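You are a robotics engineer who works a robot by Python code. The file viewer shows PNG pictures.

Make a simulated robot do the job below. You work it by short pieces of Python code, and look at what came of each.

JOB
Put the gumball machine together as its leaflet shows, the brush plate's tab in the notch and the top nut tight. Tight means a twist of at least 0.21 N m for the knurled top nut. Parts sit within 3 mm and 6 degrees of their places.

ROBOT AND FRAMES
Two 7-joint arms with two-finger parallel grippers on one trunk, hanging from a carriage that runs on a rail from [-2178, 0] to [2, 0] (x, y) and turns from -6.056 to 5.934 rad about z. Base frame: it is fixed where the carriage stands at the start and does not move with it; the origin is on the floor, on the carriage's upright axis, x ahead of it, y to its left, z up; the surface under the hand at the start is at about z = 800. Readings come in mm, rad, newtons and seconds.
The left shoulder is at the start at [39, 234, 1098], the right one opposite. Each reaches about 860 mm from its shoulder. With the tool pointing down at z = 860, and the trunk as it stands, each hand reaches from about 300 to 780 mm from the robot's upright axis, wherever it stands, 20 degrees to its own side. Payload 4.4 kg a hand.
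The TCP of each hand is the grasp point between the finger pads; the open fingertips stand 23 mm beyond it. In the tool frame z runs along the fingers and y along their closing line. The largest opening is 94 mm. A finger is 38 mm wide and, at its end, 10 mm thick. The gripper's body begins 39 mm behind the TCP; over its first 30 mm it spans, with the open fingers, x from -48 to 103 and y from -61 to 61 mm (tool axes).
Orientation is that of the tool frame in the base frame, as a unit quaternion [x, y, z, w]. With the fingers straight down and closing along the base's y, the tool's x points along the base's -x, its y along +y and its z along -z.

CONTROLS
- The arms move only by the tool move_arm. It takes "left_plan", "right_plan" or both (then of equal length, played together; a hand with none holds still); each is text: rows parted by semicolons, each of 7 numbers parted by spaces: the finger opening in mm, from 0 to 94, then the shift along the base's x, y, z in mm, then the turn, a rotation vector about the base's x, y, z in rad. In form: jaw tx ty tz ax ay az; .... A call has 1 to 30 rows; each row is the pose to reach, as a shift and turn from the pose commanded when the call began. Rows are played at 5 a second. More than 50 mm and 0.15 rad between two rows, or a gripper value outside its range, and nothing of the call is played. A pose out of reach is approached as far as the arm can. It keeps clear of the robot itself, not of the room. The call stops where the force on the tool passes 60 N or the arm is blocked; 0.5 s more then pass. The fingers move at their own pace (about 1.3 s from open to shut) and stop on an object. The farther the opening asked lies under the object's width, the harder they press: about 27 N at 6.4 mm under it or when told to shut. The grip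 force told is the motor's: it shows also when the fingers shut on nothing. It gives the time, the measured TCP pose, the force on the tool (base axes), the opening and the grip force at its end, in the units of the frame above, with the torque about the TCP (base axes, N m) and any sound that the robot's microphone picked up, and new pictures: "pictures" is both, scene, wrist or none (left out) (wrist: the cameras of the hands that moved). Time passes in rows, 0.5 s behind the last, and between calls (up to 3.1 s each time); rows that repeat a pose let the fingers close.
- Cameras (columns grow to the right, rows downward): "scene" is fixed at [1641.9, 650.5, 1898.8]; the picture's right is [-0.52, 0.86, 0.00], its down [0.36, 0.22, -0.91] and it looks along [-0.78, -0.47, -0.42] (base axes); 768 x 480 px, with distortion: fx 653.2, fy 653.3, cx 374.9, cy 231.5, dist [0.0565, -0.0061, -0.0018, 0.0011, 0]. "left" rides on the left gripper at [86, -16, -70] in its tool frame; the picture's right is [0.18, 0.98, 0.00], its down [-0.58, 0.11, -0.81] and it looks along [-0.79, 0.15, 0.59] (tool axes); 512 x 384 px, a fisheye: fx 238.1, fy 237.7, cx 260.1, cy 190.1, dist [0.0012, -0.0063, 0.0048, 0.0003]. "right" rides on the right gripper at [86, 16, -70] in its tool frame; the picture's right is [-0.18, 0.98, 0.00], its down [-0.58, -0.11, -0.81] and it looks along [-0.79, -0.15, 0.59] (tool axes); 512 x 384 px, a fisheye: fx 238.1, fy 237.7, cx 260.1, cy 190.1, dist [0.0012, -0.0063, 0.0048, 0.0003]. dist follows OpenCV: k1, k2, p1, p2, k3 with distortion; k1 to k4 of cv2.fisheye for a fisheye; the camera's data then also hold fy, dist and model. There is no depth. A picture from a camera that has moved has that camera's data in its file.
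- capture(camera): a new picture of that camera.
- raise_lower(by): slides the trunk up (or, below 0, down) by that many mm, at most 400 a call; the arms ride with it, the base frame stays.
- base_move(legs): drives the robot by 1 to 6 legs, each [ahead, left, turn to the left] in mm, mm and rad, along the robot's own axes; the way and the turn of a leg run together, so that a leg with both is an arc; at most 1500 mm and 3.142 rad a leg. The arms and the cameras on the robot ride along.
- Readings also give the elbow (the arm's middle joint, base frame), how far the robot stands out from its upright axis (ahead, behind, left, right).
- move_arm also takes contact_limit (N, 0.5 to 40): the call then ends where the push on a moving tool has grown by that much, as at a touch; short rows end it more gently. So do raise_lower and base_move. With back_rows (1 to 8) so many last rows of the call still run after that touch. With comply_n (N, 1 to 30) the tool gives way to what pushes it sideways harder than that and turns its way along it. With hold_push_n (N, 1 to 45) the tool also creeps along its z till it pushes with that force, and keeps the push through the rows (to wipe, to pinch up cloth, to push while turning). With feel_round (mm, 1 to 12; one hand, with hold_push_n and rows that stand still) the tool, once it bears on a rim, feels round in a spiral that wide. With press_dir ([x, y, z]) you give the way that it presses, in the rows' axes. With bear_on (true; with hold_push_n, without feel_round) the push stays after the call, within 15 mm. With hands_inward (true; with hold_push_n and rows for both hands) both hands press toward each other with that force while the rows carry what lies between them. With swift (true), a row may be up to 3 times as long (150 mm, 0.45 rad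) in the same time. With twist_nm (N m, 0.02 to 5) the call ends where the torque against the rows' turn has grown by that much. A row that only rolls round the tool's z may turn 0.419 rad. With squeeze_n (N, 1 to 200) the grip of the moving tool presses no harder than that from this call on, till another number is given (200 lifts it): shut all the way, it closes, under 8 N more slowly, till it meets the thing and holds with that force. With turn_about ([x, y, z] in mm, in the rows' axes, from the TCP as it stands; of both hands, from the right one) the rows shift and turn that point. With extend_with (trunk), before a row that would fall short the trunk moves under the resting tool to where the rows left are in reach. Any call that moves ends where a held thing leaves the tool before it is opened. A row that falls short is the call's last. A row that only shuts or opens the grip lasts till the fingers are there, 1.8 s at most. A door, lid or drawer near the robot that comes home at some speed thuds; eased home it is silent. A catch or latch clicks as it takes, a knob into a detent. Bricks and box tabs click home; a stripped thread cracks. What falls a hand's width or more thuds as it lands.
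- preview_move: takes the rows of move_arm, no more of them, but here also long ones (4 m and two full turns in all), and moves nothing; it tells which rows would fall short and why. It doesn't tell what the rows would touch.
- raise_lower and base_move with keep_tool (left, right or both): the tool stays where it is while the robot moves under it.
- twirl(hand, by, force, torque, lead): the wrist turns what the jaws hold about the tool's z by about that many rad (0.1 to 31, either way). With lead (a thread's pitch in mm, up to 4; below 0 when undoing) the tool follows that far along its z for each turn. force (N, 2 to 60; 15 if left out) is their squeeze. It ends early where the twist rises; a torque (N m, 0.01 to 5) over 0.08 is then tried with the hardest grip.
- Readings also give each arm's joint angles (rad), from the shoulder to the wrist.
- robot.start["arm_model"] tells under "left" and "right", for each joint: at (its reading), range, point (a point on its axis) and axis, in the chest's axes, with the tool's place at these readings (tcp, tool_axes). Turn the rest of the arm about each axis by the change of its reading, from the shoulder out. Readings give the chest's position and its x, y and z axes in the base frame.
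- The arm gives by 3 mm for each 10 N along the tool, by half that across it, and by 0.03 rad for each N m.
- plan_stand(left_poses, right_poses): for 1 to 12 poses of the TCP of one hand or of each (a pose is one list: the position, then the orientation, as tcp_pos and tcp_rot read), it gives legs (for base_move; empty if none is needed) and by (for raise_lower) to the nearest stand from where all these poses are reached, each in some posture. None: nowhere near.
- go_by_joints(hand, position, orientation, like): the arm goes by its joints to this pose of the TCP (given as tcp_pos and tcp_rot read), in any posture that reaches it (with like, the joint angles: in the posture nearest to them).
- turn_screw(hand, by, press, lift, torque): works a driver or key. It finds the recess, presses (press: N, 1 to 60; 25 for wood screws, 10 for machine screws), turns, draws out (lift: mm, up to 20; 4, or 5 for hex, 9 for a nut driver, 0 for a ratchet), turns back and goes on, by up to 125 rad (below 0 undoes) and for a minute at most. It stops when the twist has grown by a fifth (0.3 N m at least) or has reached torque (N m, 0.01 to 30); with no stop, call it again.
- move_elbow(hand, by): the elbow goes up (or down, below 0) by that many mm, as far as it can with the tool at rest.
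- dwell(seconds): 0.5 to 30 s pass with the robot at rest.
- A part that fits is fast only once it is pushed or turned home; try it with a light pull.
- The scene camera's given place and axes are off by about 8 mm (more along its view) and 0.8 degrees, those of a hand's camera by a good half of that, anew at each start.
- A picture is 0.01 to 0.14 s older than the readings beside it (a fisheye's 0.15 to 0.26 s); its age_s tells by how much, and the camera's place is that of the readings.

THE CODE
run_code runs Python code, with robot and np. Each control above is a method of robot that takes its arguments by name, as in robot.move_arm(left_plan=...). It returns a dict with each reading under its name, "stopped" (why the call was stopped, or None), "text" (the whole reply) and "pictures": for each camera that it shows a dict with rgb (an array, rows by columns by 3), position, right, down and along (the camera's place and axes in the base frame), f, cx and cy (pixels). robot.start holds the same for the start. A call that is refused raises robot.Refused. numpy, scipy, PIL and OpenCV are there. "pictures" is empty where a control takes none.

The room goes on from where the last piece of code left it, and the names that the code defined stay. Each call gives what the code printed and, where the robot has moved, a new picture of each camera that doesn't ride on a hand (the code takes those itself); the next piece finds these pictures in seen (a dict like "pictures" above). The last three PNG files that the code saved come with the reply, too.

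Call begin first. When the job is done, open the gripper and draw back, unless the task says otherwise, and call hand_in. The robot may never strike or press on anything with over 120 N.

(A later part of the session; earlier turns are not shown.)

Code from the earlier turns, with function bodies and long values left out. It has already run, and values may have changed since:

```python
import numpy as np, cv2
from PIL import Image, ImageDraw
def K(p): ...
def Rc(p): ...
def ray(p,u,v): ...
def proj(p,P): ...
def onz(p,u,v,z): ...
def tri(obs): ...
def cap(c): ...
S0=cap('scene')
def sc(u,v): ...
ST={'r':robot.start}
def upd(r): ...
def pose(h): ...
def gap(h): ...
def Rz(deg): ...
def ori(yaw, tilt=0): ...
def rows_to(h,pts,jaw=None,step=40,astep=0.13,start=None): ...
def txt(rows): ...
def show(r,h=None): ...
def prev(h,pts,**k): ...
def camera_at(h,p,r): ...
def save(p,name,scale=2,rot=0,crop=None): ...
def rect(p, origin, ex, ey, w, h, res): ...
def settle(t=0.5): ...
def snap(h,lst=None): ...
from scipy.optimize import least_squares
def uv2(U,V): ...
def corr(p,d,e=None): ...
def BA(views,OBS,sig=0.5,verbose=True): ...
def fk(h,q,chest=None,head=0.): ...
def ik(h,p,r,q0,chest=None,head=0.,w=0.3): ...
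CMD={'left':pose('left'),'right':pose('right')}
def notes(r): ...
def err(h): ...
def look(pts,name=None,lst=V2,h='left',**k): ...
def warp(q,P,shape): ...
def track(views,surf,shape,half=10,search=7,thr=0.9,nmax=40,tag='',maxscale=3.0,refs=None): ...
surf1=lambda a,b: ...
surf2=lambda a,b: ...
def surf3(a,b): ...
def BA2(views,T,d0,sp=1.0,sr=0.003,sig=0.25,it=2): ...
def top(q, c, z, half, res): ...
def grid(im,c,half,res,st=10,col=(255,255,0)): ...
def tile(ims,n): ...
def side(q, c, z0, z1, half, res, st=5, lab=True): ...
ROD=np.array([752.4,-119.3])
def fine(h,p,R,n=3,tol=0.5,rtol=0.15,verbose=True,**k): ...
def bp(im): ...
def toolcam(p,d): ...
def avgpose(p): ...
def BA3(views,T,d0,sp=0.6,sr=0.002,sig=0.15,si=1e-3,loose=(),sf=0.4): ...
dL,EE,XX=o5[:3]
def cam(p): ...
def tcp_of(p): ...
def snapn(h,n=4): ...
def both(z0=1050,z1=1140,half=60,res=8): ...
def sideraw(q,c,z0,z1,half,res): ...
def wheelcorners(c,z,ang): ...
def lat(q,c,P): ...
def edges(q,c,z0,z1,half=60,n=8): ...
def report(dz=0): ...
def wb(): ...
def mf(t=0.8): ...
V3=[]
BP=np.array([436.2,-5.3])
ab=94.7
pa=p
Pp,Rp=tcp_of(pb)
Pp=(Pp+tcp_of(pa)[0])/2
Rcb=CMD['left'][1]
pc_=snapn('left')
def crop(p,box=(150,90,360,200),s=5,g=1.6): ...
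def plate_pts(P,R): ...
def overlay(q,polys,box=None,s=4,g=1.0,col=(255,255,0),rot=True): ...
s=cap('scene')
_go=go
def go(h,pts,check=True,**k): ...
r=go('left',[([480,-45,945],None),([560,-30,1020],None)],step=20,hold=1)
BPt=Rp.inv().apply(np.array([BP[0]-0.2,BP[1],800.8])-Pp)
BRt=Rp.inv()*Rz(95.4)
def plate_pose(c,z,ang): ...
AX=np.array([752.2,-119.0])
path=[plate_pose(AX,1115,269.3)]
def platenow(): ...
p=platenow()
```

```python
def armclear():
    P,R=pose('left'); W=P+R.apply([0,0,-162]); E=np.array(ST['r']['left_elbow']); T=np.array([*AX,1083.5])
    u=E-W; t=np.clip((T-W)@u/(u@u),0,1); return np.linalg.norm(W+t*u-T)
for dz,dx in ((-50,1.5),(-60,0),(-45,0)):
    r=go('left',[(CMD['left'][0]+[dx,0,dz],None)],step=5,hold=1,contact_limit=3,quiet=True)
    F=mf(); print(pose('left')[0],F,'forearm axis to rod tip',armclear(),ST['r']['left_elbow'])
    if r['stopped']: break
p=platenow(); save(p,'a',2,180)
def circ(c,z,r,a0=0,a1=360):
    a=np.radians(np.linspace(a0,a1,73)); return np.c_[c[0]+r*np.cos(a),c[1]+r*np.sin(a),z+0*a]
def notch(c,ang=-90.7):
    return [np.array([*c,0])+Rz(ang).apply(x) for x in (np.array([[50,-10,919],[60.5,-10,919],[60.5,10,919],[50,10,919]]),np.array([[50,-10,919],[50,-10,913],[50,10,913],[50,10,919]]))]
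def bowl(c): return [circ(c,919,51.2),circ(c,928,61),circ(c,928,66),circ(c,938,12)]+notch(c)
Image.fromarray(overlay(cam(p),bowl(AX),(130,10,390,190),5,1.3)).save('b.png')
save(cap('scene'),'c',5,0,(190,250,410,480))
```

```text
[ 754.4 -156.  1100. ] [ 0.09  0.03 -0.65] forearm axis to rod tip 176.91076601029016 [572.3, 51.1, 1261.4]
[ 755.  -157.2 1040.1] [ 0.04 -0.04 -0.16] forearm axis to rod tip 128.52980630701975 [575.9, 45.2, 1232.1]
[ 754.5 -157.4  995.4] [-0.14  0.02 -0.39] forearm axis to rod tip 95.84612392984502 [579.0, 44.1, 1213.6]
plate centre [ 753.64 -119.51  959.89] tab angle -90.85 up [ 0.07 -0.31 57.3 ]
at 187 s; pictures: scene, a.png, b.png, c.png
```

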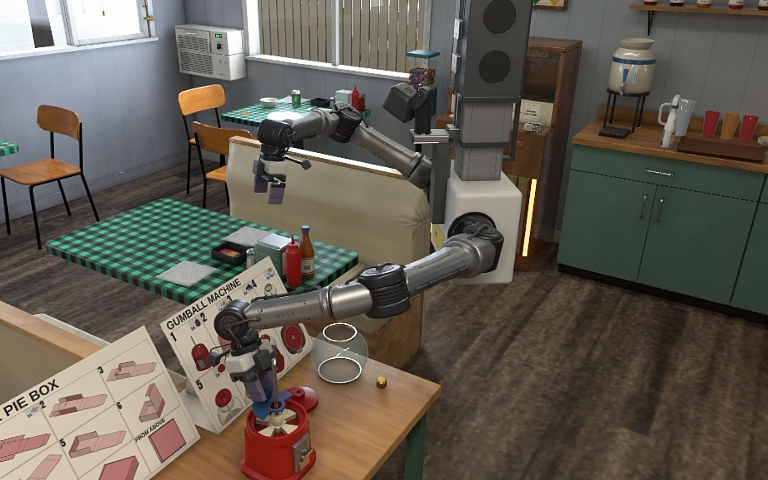

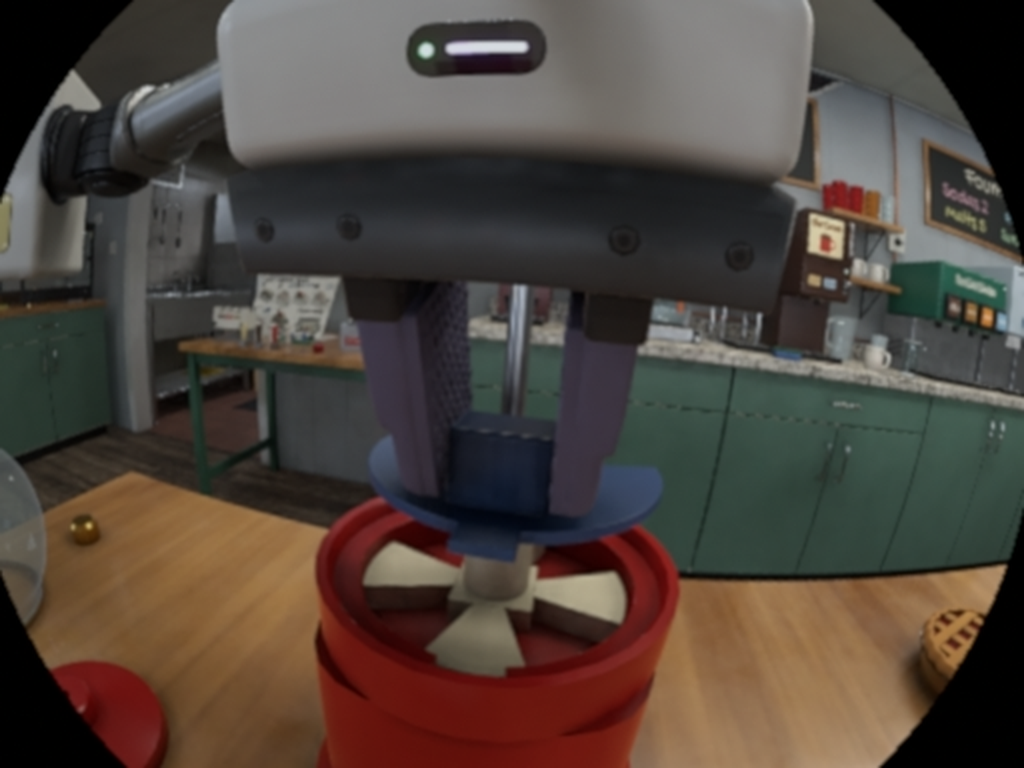

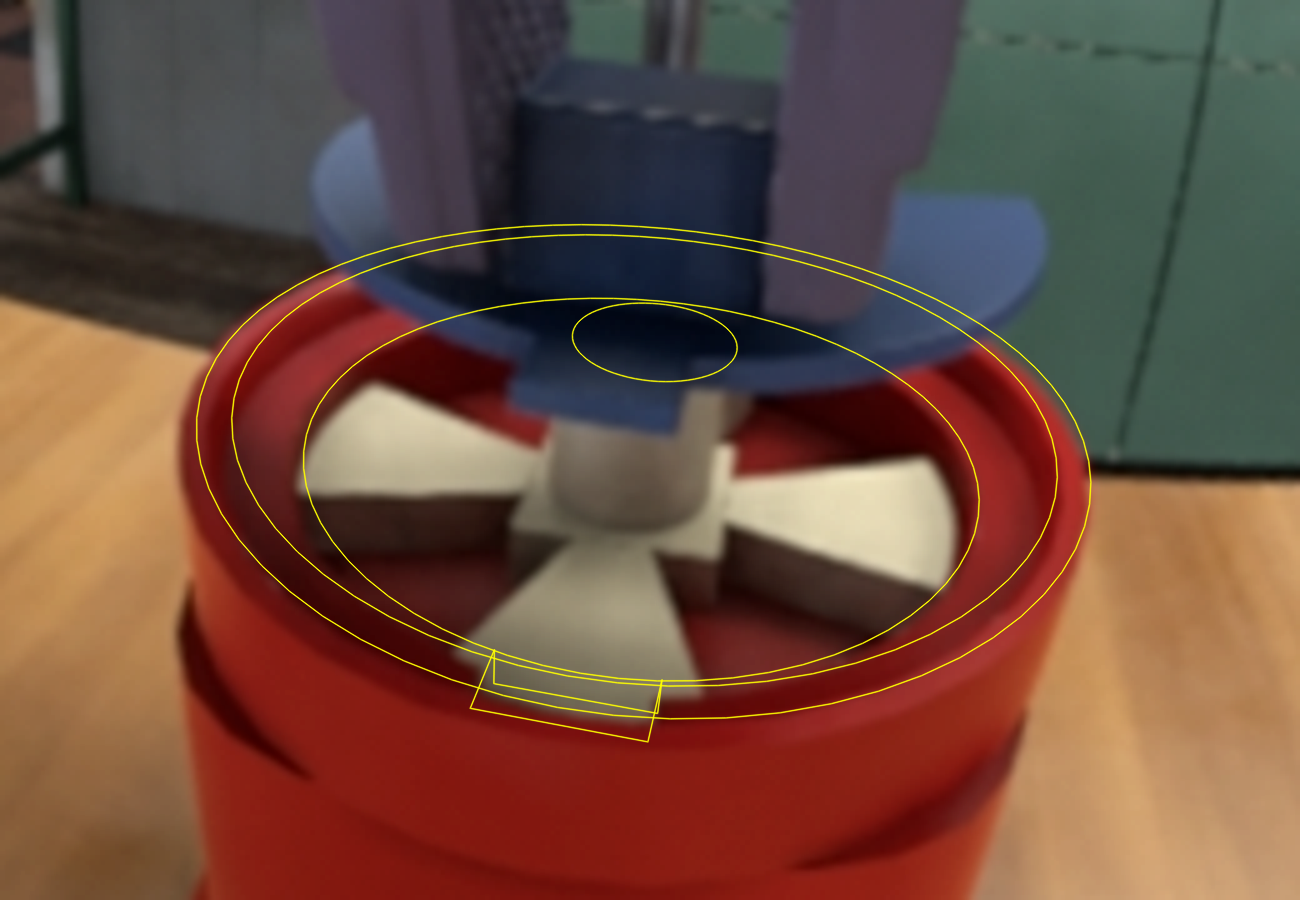

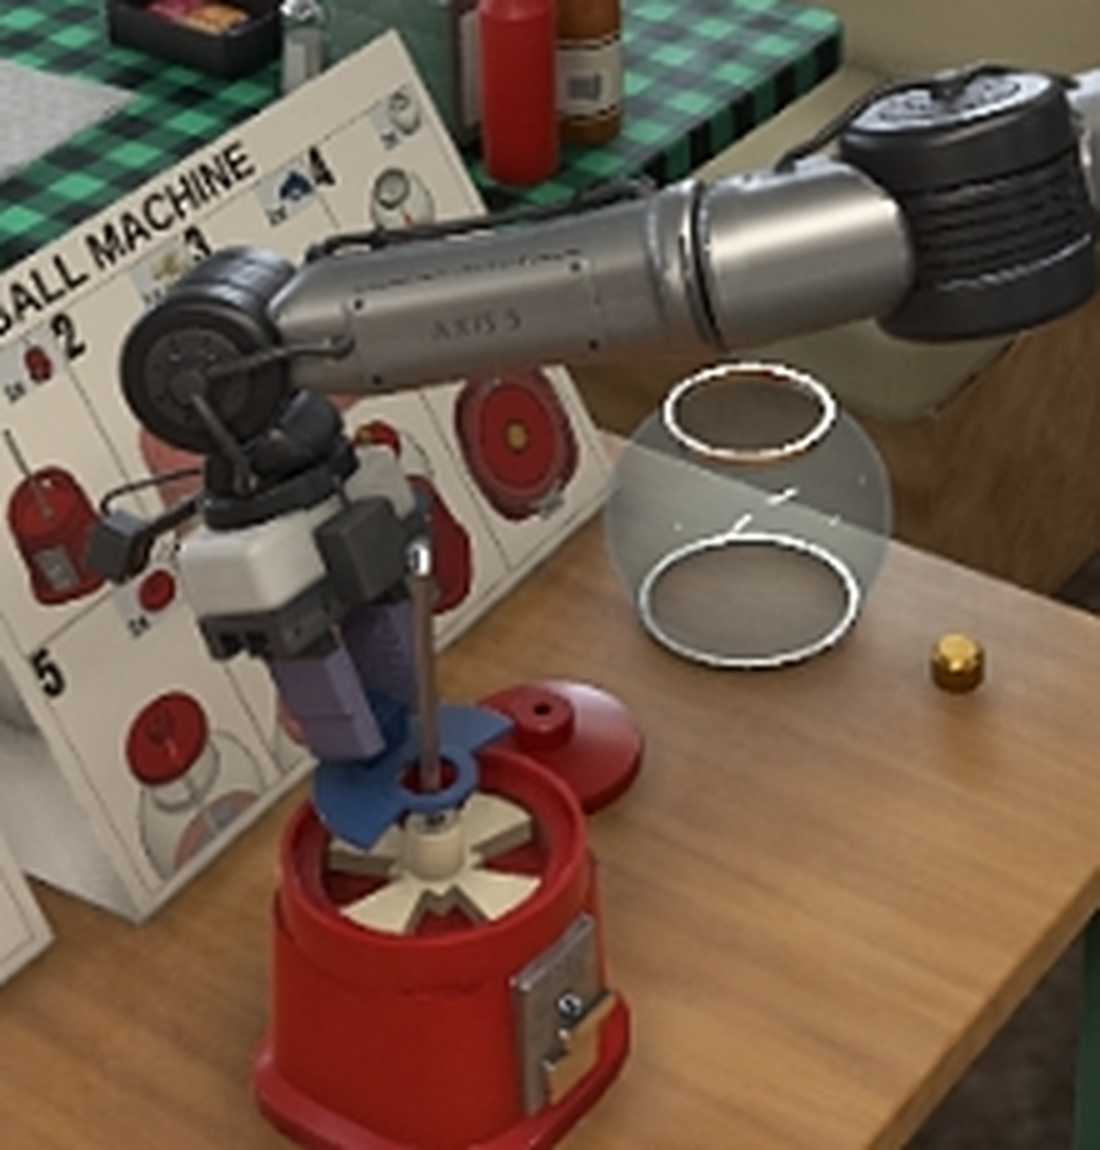

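```python
from scipy.ndimage import map_coordinates
def wheel_segs(c,z,ang,r=49.8,ha=19.7):
    segs=[]
    for k in range(4):
        for s in (-1,1):
            a=np.radians(ang+90*k+s*ha); t=np.linspace(22,47,12)[:,None]
            segs.append(np.c_[c+t*[np.cos(a),np.sin(a)],np.full(12,z)])
        a=np.radians(ang+90*k+np.linspace(-17,17,14)); segs.append(np.c_[c[0]+r*np.cos(a),c[1]+r*np.sin(a),np.full(14,z)])
    return segs
def edgefit(q,model,x0,use,img=None,rng=3.0,it=4,sig=1.0,prior=None):
    g=q['rgb'][...,1].astype(float) if img is None else img
    g=cv2.GaussianBlur(g,(0,0),0.6); x=np.array(x0,float)
    for _ in range(it):
        T=[];N=[];W=[]
        for k in use:
            uv=proj(q,model(x)[k]); t=np.gradient(uv,axis=0); t/=np.linalg.norm(t,axis=1)[:,None]; n=np.c_[-t[:,1],t[:,0]]
            s=np.arange(-rng,rng+.01,0.1); pts=uv[:,None]+s[None,:,None]*n[:,None]
            pr_=map_coordinates(g,[pts[...,1],pts[...,0]],order=3); gr=np.abs(np.gradient(pr_,axis=1)); j=gr.argmax(1)
            T.append(uv+s[j][:,None]*n); N.append(n); W.append((j>0)&(j<len(s)-1))
        T,N,W=np.vstack(T),np.vstack(N),np.concatenate(W)
        def f(x):
            uv=np.vstack([proj(q,model(x)[k]) for k in use]); r_=((uv-T)*N).sum(1)*W/0.3
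            return r_ if prior is None else np.r_[r_,(x-np.array(x0))/np.array(prior)]
        s_=least_squares(f,x,loss='cauchy'); x=s_.x
    return x,np.median(np.abs(s_.fun))*0.3
q=cam(p)
m=lambda x:wheel_segs(x[:2],x[2],x[3],x[4],x[5])
# reference: the view from above
q0=cam(V3[0]); x,e=edgefit(q0,m,[751.5,-120,912.5,0,49.8,19.7],[0,1,2,3,4,6,7,8,9],prior=[5,5,.05,3,2,2]); print('above',x,e)
r0,h0=x[4:]
x,e=edgefit(q,m,[751.1,-119.5,912.5,0,r0,h0],[0,1,2,6,7,8,9,10],prior=[5,5,5,3,.02,1]); print('now',x,e)
x2,e=edgefit(q,m,[751.1,-119.5,912.5,0,r0,h0],[0,1,2,6,7,8,9,10],prior=[5,5,.02,3,2,1]); print('now, z fixed',x2,e)
Image.fromarray(overlay(q,m(x),(130,10,390,190),5,1.3)).save('b.png')
```

```text
above [ 751.41 -120.37  912.5     0.33   50.32   20.78] 0.09259819150532993
now [ 750.6  -120.83  912.41    0.37   50.32   20.4 ] 0.10158562874363032
now, z fixed [ 750.62 -120.96  912.5     0.35   50.28   20.39] 0.10358720486642896
at 187 s; pictures: b.png
```

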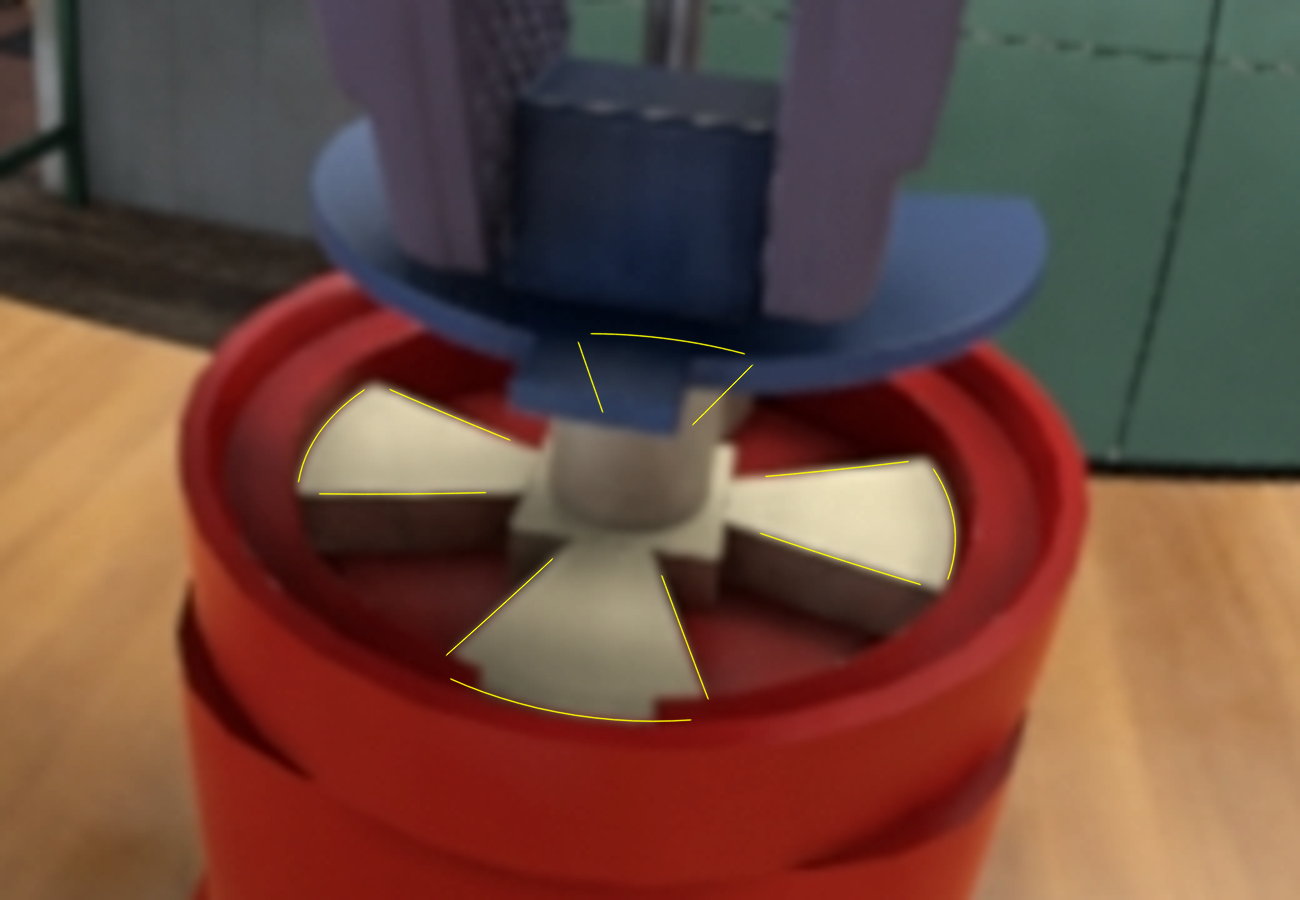

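```python
def ov2uv(U,V,box,s): 
    W,H=(box[2]-box[0])*s,(box[3]-box[1])*s
    return ((W-1-U+0.5)/s-0.5+box[0],(H-1-V+0.5)/s-0.5+box[1])
n1,n2=[onz(q,*ov2uv(U,V,(130,10,390,190),5),919) for U,V in ((481,668),(657,697))]
mid=(n1+n2)/2; print(n1,n2,'notch angle',np.degrees(np.arctan2(mid[1]-x[1],mid[0]-x[0])))
def wheelfit(p,x0):
    x,e=edgefit(cam(p),m,[x0[0],x0[1],912.5,0.35,r0,h0],[0,1,2,6,7,8,9,10],prior=[5,5,5,3,.02,1]); print('wheel',x,e); return x
r=go('left',[(CMD['left'][0]+[-3.0,-1.3,-13],None)],step=3,hold=2,contact_limit=3,quiet=True); print(mf())
p=platenow(); x=wheelfit(p,x)
Image.fromarray(overlay(cam(p),m(x),(130,10,390,190),5,1.3)).save('b.png')
```

```text
[ 740.98 -172.53  919.  ] [ 761.49 -172.23  919.  ] notch angle -89.2980861746401
[-0.16  0.08 -0.27]
plate centre [ 750.69 -119.52  946.7 ] tab angle -90.81 up [ 0.11 -0.31 57.3 ]
wheel [ 750.09 -119.45  912.82    0.36   50.32   20.31] 0.1023390303804796
at 190 s; pictures: scene, b.png
```

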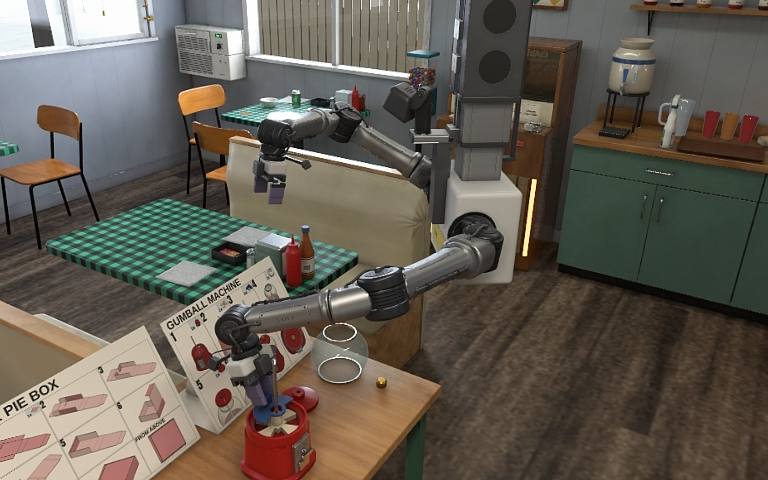

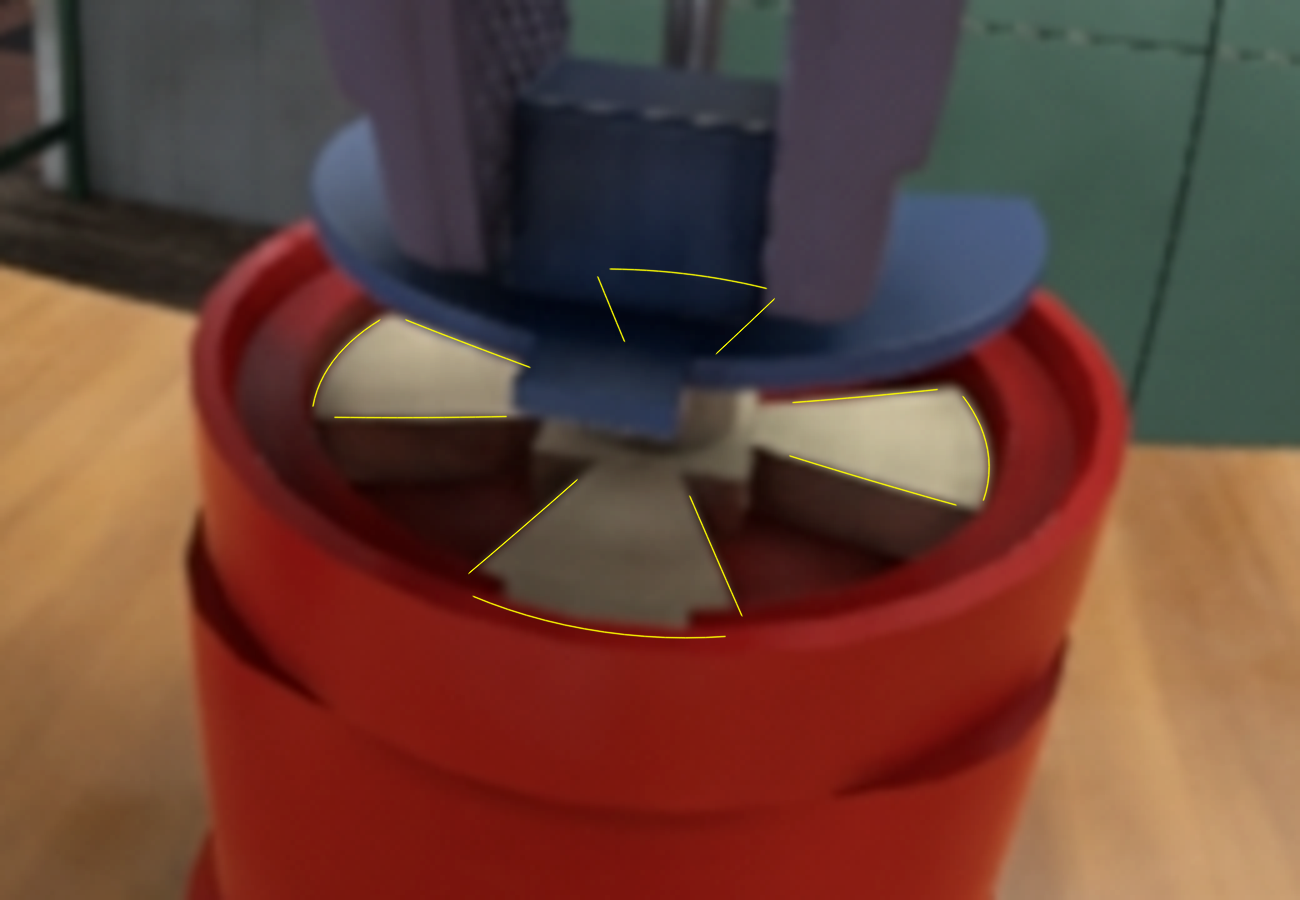

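```python
def turned(h,pt_tool,deg,shift=(0,0,0)):
    P,R=CMD[h]; c=P+R.apply(pt_tool); R2=Rz(deg)*R
    return (c+np.array(shift)-R2.apply(pt_tool),R2)
r=go('left',[turned('left',BPt,1.3,(-0.5,0,-4))],step=2,hold=2,contact_limit=3,quiet=True); print(mf())
p=platenow(); x=wheelfit(p,x)
r=go('left',[(CMD['left'][0]+[0,0,-18],None)],step=1.5,hold=1,contact_limit=3,quiet=True); print(mf(),ST['r']['left_moment'],armclear())
p=platenow()
Image.fromarray(overlay(cam(p),[],(130,10,390,190),5,1.3)).save('b.png')
save(cap('scene'),'c',5,0,(190,250,410,480))
```

```text
[-0.11 -0.03 -0.16]
plate centre [ 750.04 -120.87  943.03] tab angle -89.33 up [ 0.12 -0.27 57.3 ]
wheel [ 750.39 -119.51  912.79    0.25   50.32   20.25] 0.13535655567355515
[ 0.31  0.1  -0.5 ] [0.01, 0.01, 0.02] 75.48513800907844
plate centre [ 749.96 -121.01  924.65] tab angle -89.33 up [ 0.1  -0.28 57.3 ]
at 195 s; pictures: scene, b.png, c.png
```

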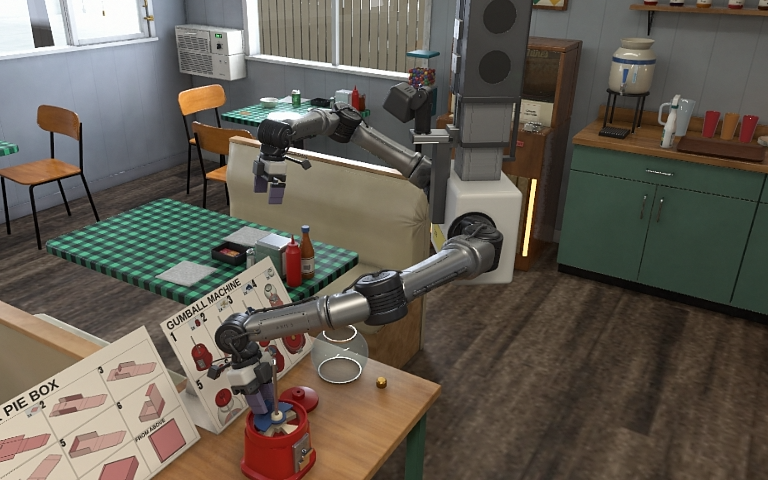

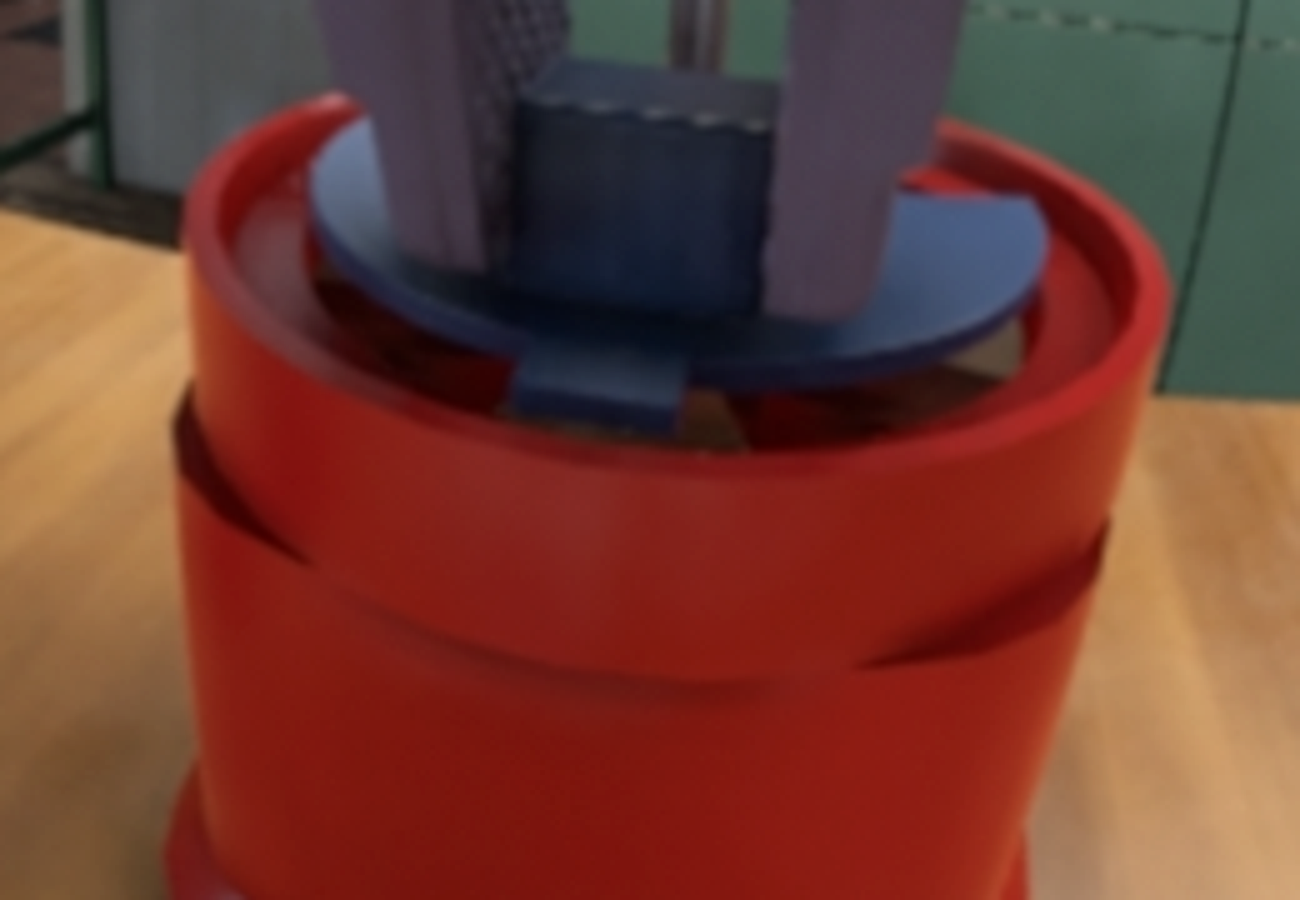

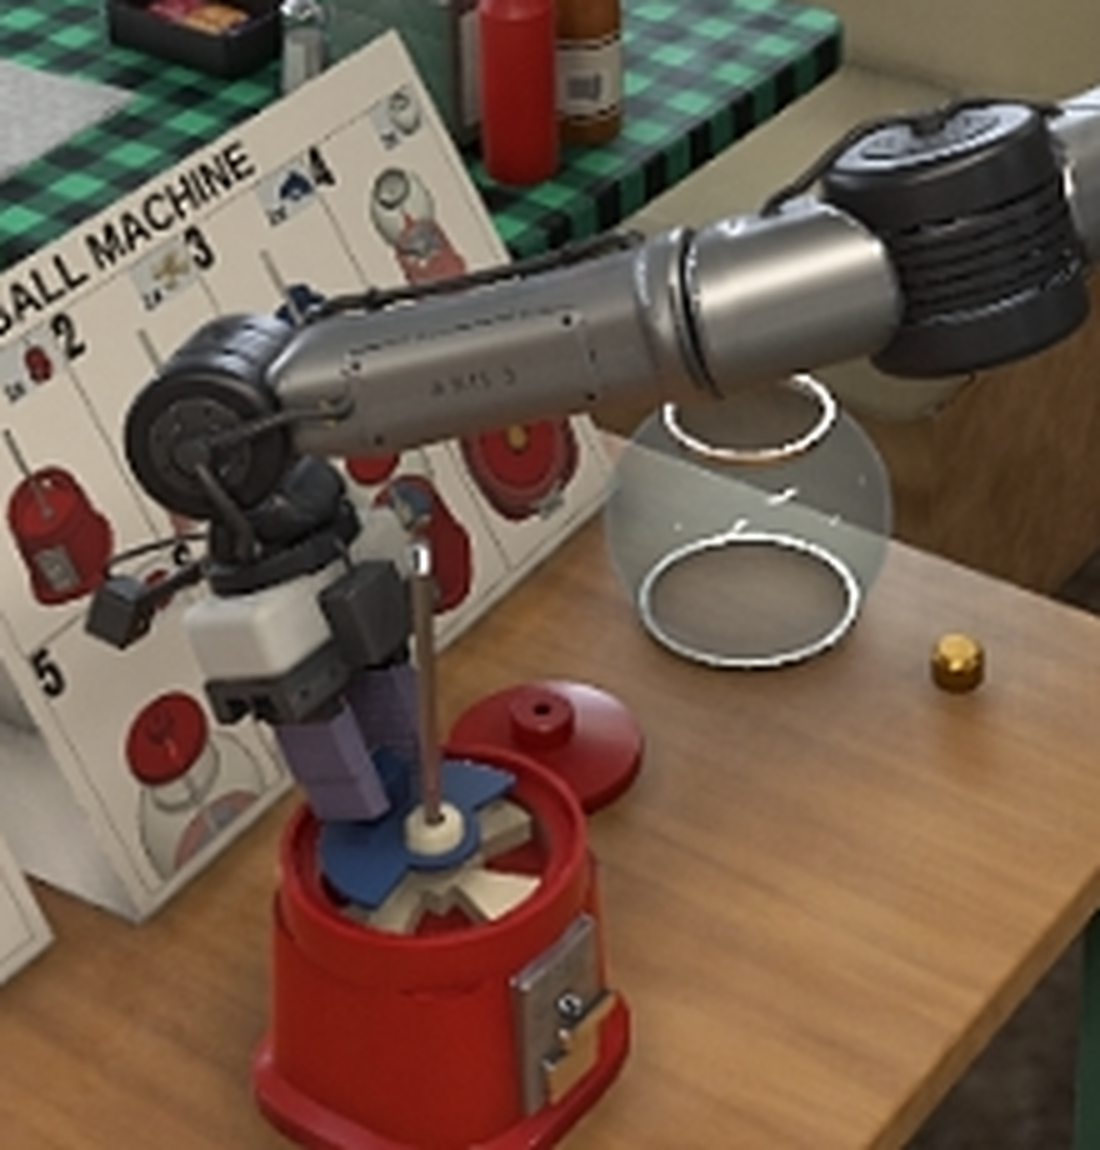

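```python
r=go('left',[(CMD['left'][0]+[0.2,0.7,-3],None),(CMD['left'][0]+[0.2,0.7,-17],None)],step=1.2,hold=1,contact_limit=3,quiet=True); print(mf(),ST['r']['left_moment'],armclear())
p=platenow()
Image.fromarray(overlay(cam(p),[],(130,10,390,190),5,1.3)).save('b.png')
```

```text
(cmd reset)
left pos [ 751.9 -156.9  948.9] rot [0.693, -0.69, -0.149, -0.15] F [0.4, 0.1, 0.7] M [0.01, 0.0, 0.0] gap 27.0 grip 27.2
  t 198.3 stopped stopped in row 13 (left hand): the force on the tool changed by as much as was asked; the commanded pose now lies on the row's line, as far along as the tool got {}
  >> stopped in row 13 (left hand): the force on the tool changed by as much as was asked; the commanded pose now lies on the row's line, as far along as the tool got
[-0.2  -0.09  0.07] [-0.01, -0.01, 0.01] 68.99212530495764
plate centre [ 749.85 -118.98  913.09] tab angle -89.36 up [ 0.1  -0.31 57.3 ]
at 199 s; pictures: scene, b.png
```

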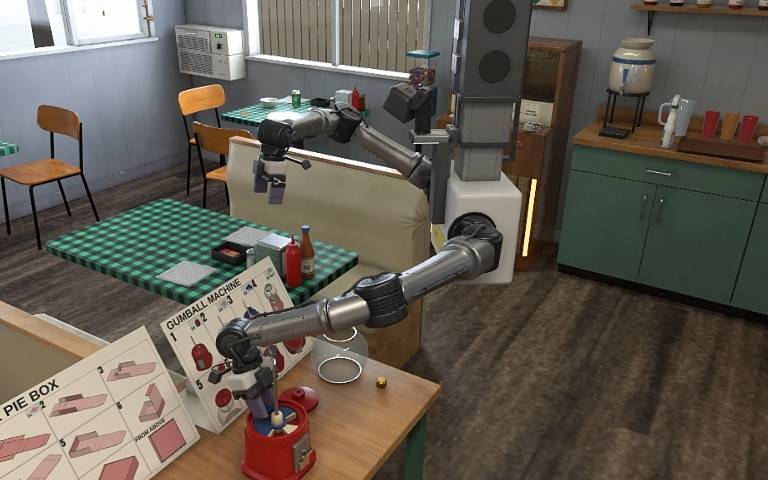

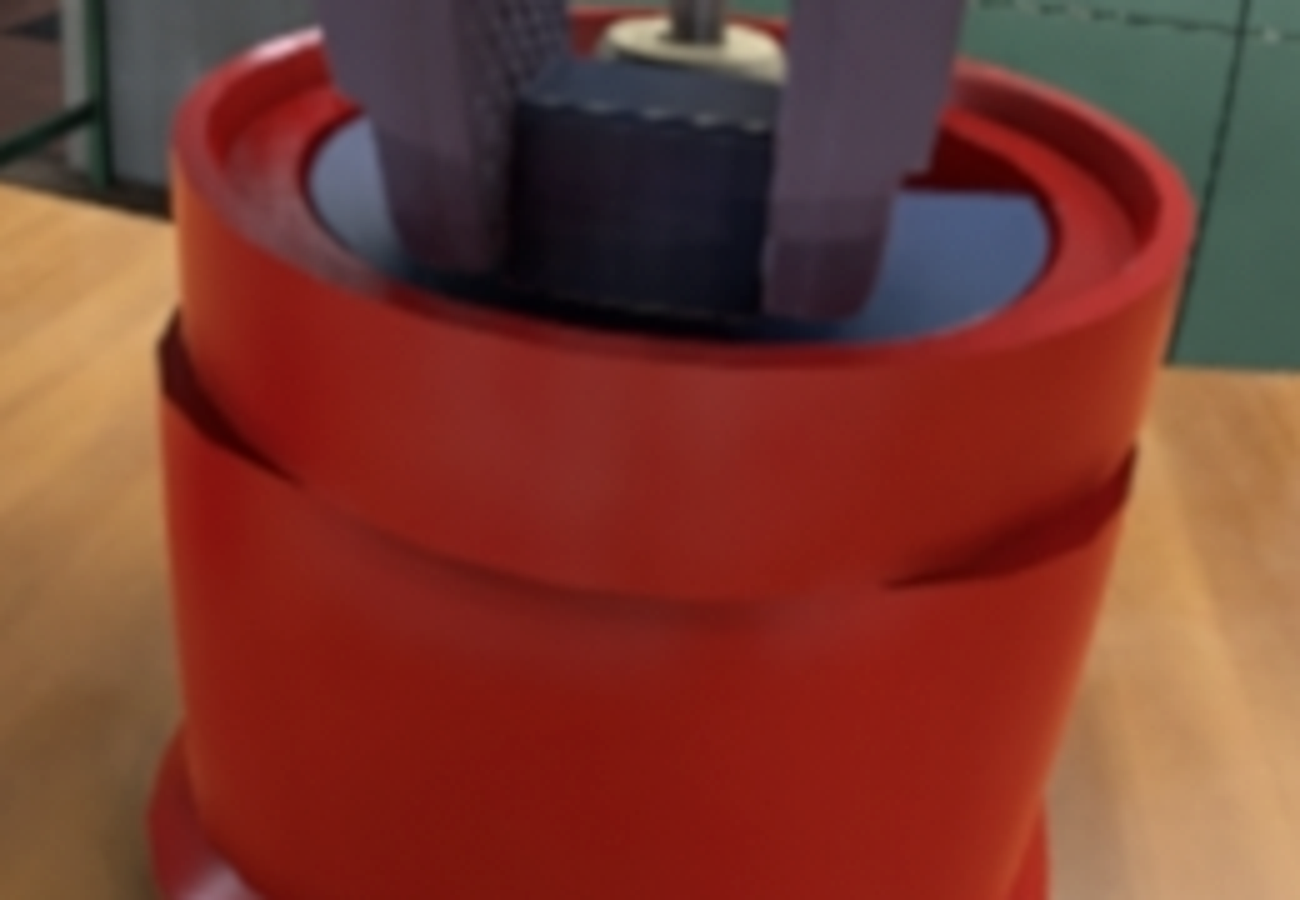

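```python
go('left',[(CMD['left'][0],None)],jaw=37,hold=5)
c=CMD['left'][0]
r=go('left',[(c+[0,-2,25],None),(c+[0,-12,60],None)],step=6,contact_limit=4); assert not r['stopped']
r=go('left',[(c+[0,-15,195],None)],step=20)
go('left',[([725,-135,1150],ori(45,12)),([720,-120,1140],ori(0,0))],jaw=94)
look([([722,-120,1130],ori(0,0))],'a',lst=V3)
q=cam(V3[-1]); Image.fromarray(grid(top(q,ROD,916,75,7),ROD,75,7)).save('b.png')
```

```text
left pos [ 752.  -157.   948.9] rot [0.693, -0.69, -0.149, -0.15] F [0.4, 0.5, -0.9] M [-0.02, -0.01, 0.03] gap 37.2 grip 0.0
  t 200.9 stopped None {}
left pos [ 751.8 -169.6 1009. ] rot [0.693, -0.69, -0.149, -0.15] F [-0.3, -0.5, 0.5] M [-0.02, -0.07, 0.01] gap 37.2 grip 0.0
  t 203.8 stopped None {}
left pos [ 752.7 -170.3 1144. ] rot [0.693, -0.69, -0.149, -0.15] F [-0.1, 0.0, 0.3] M [0.02, -0.03, 0.0] gap 37.2 grip 0.0
  t 205.7 stopped None {}
left pos [ 719.8 -121.5 1138.1] rot [0.003, 1.0, -0.003, 0.0] F [0.3, 0.3, 0.2] M [-0.01, -0.03, 0.01] gap 93.9 grip 0.1
  t 208.8 stopped None {}
4 [ 723.6 -121.2 1129.5] meas-cmd [ 1.6 -1.2 -0.5] [-0.34  0.11 -0.  ] chest z 1185.0 elbow [574.5, 165.9, 1248.5]
at 210 s; pictures: scene, a.png, b.png
```

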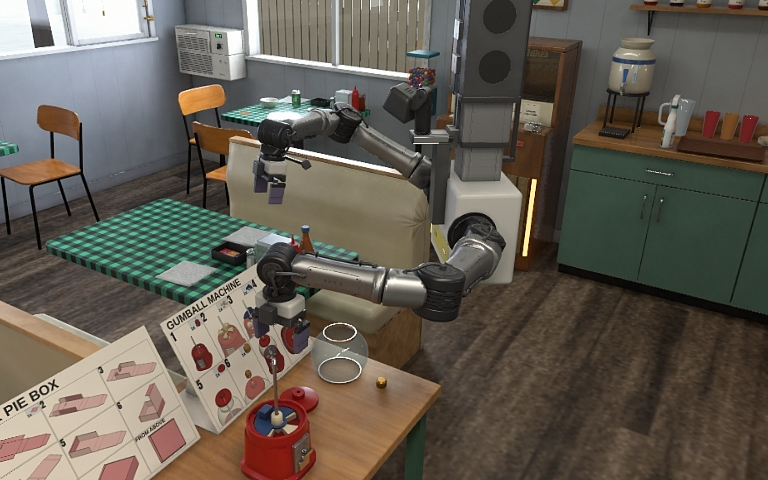

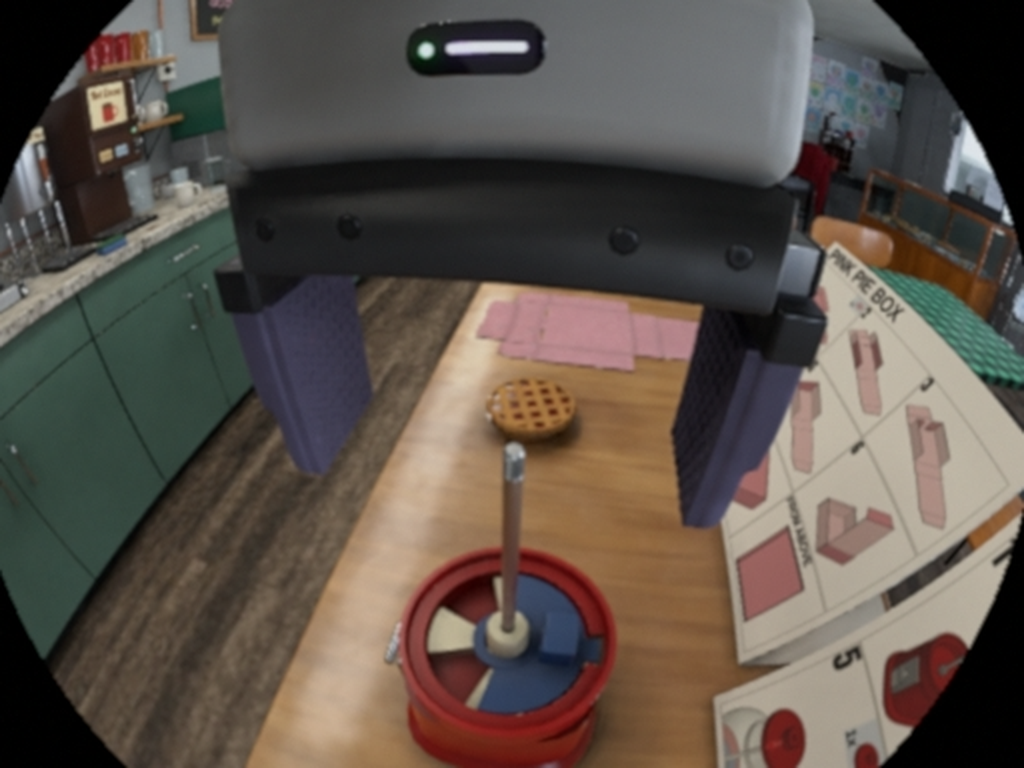

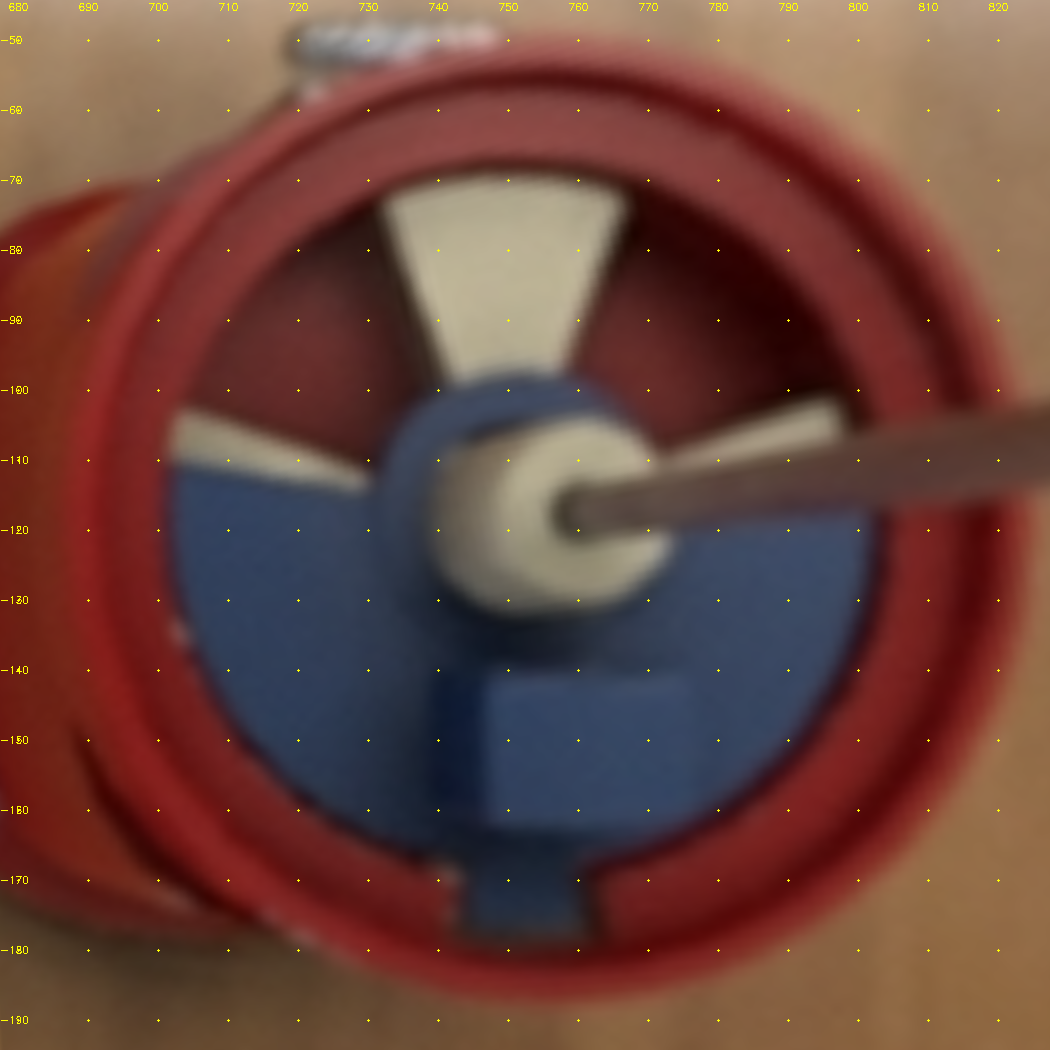

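```python
go('left',[([620,-120,1130],ori(-60,0))])
VG=[]
look([([490,-150,1020],ori(-130,10))],'a',lst=VG)
look([([500,-190,1000],ori(-175,25))],'b',lst=VG)
look([([480,-160,1010],ori(-120,10)),([400,-190,1020],ori(-90,0))],'c',lst=VG)
```

```text
left pos [ 618.4 -119.  1128.7] rot [0.502, 0.865, 0.001, 0.0] F [-0.7, -0.6, -0.5] M [0.0, -0.01, -0.01] gap 93.9 grip 0.1
  t 212.5 stopped None {}
0 [ 491.6 -150.  1020. ] meas-cmd [1.6 0.  0. ] [ 0.03 -0.11 -0.  ] chest z 1188.3 elbow [577.5, 191.6, 1209.3]
1 [ 497.5 -190.7 1001.5] meas-cmd [-2.5 -0.7  1.5] [ 0.04 -0.15 -0.08] chest z 1186.3 elbow [584.5, 137.3, 1197.5]
2 [ 398.5 -190.7 1020.1] meas-cmd [-1.5 -0.7  0.1] [ 0.08 -0.4   0.08] chest z 1185.0 elbow [578.9, 77.4, 1235.5]
at 223 s; pictures: scene, a.png, b.png, c.png
```

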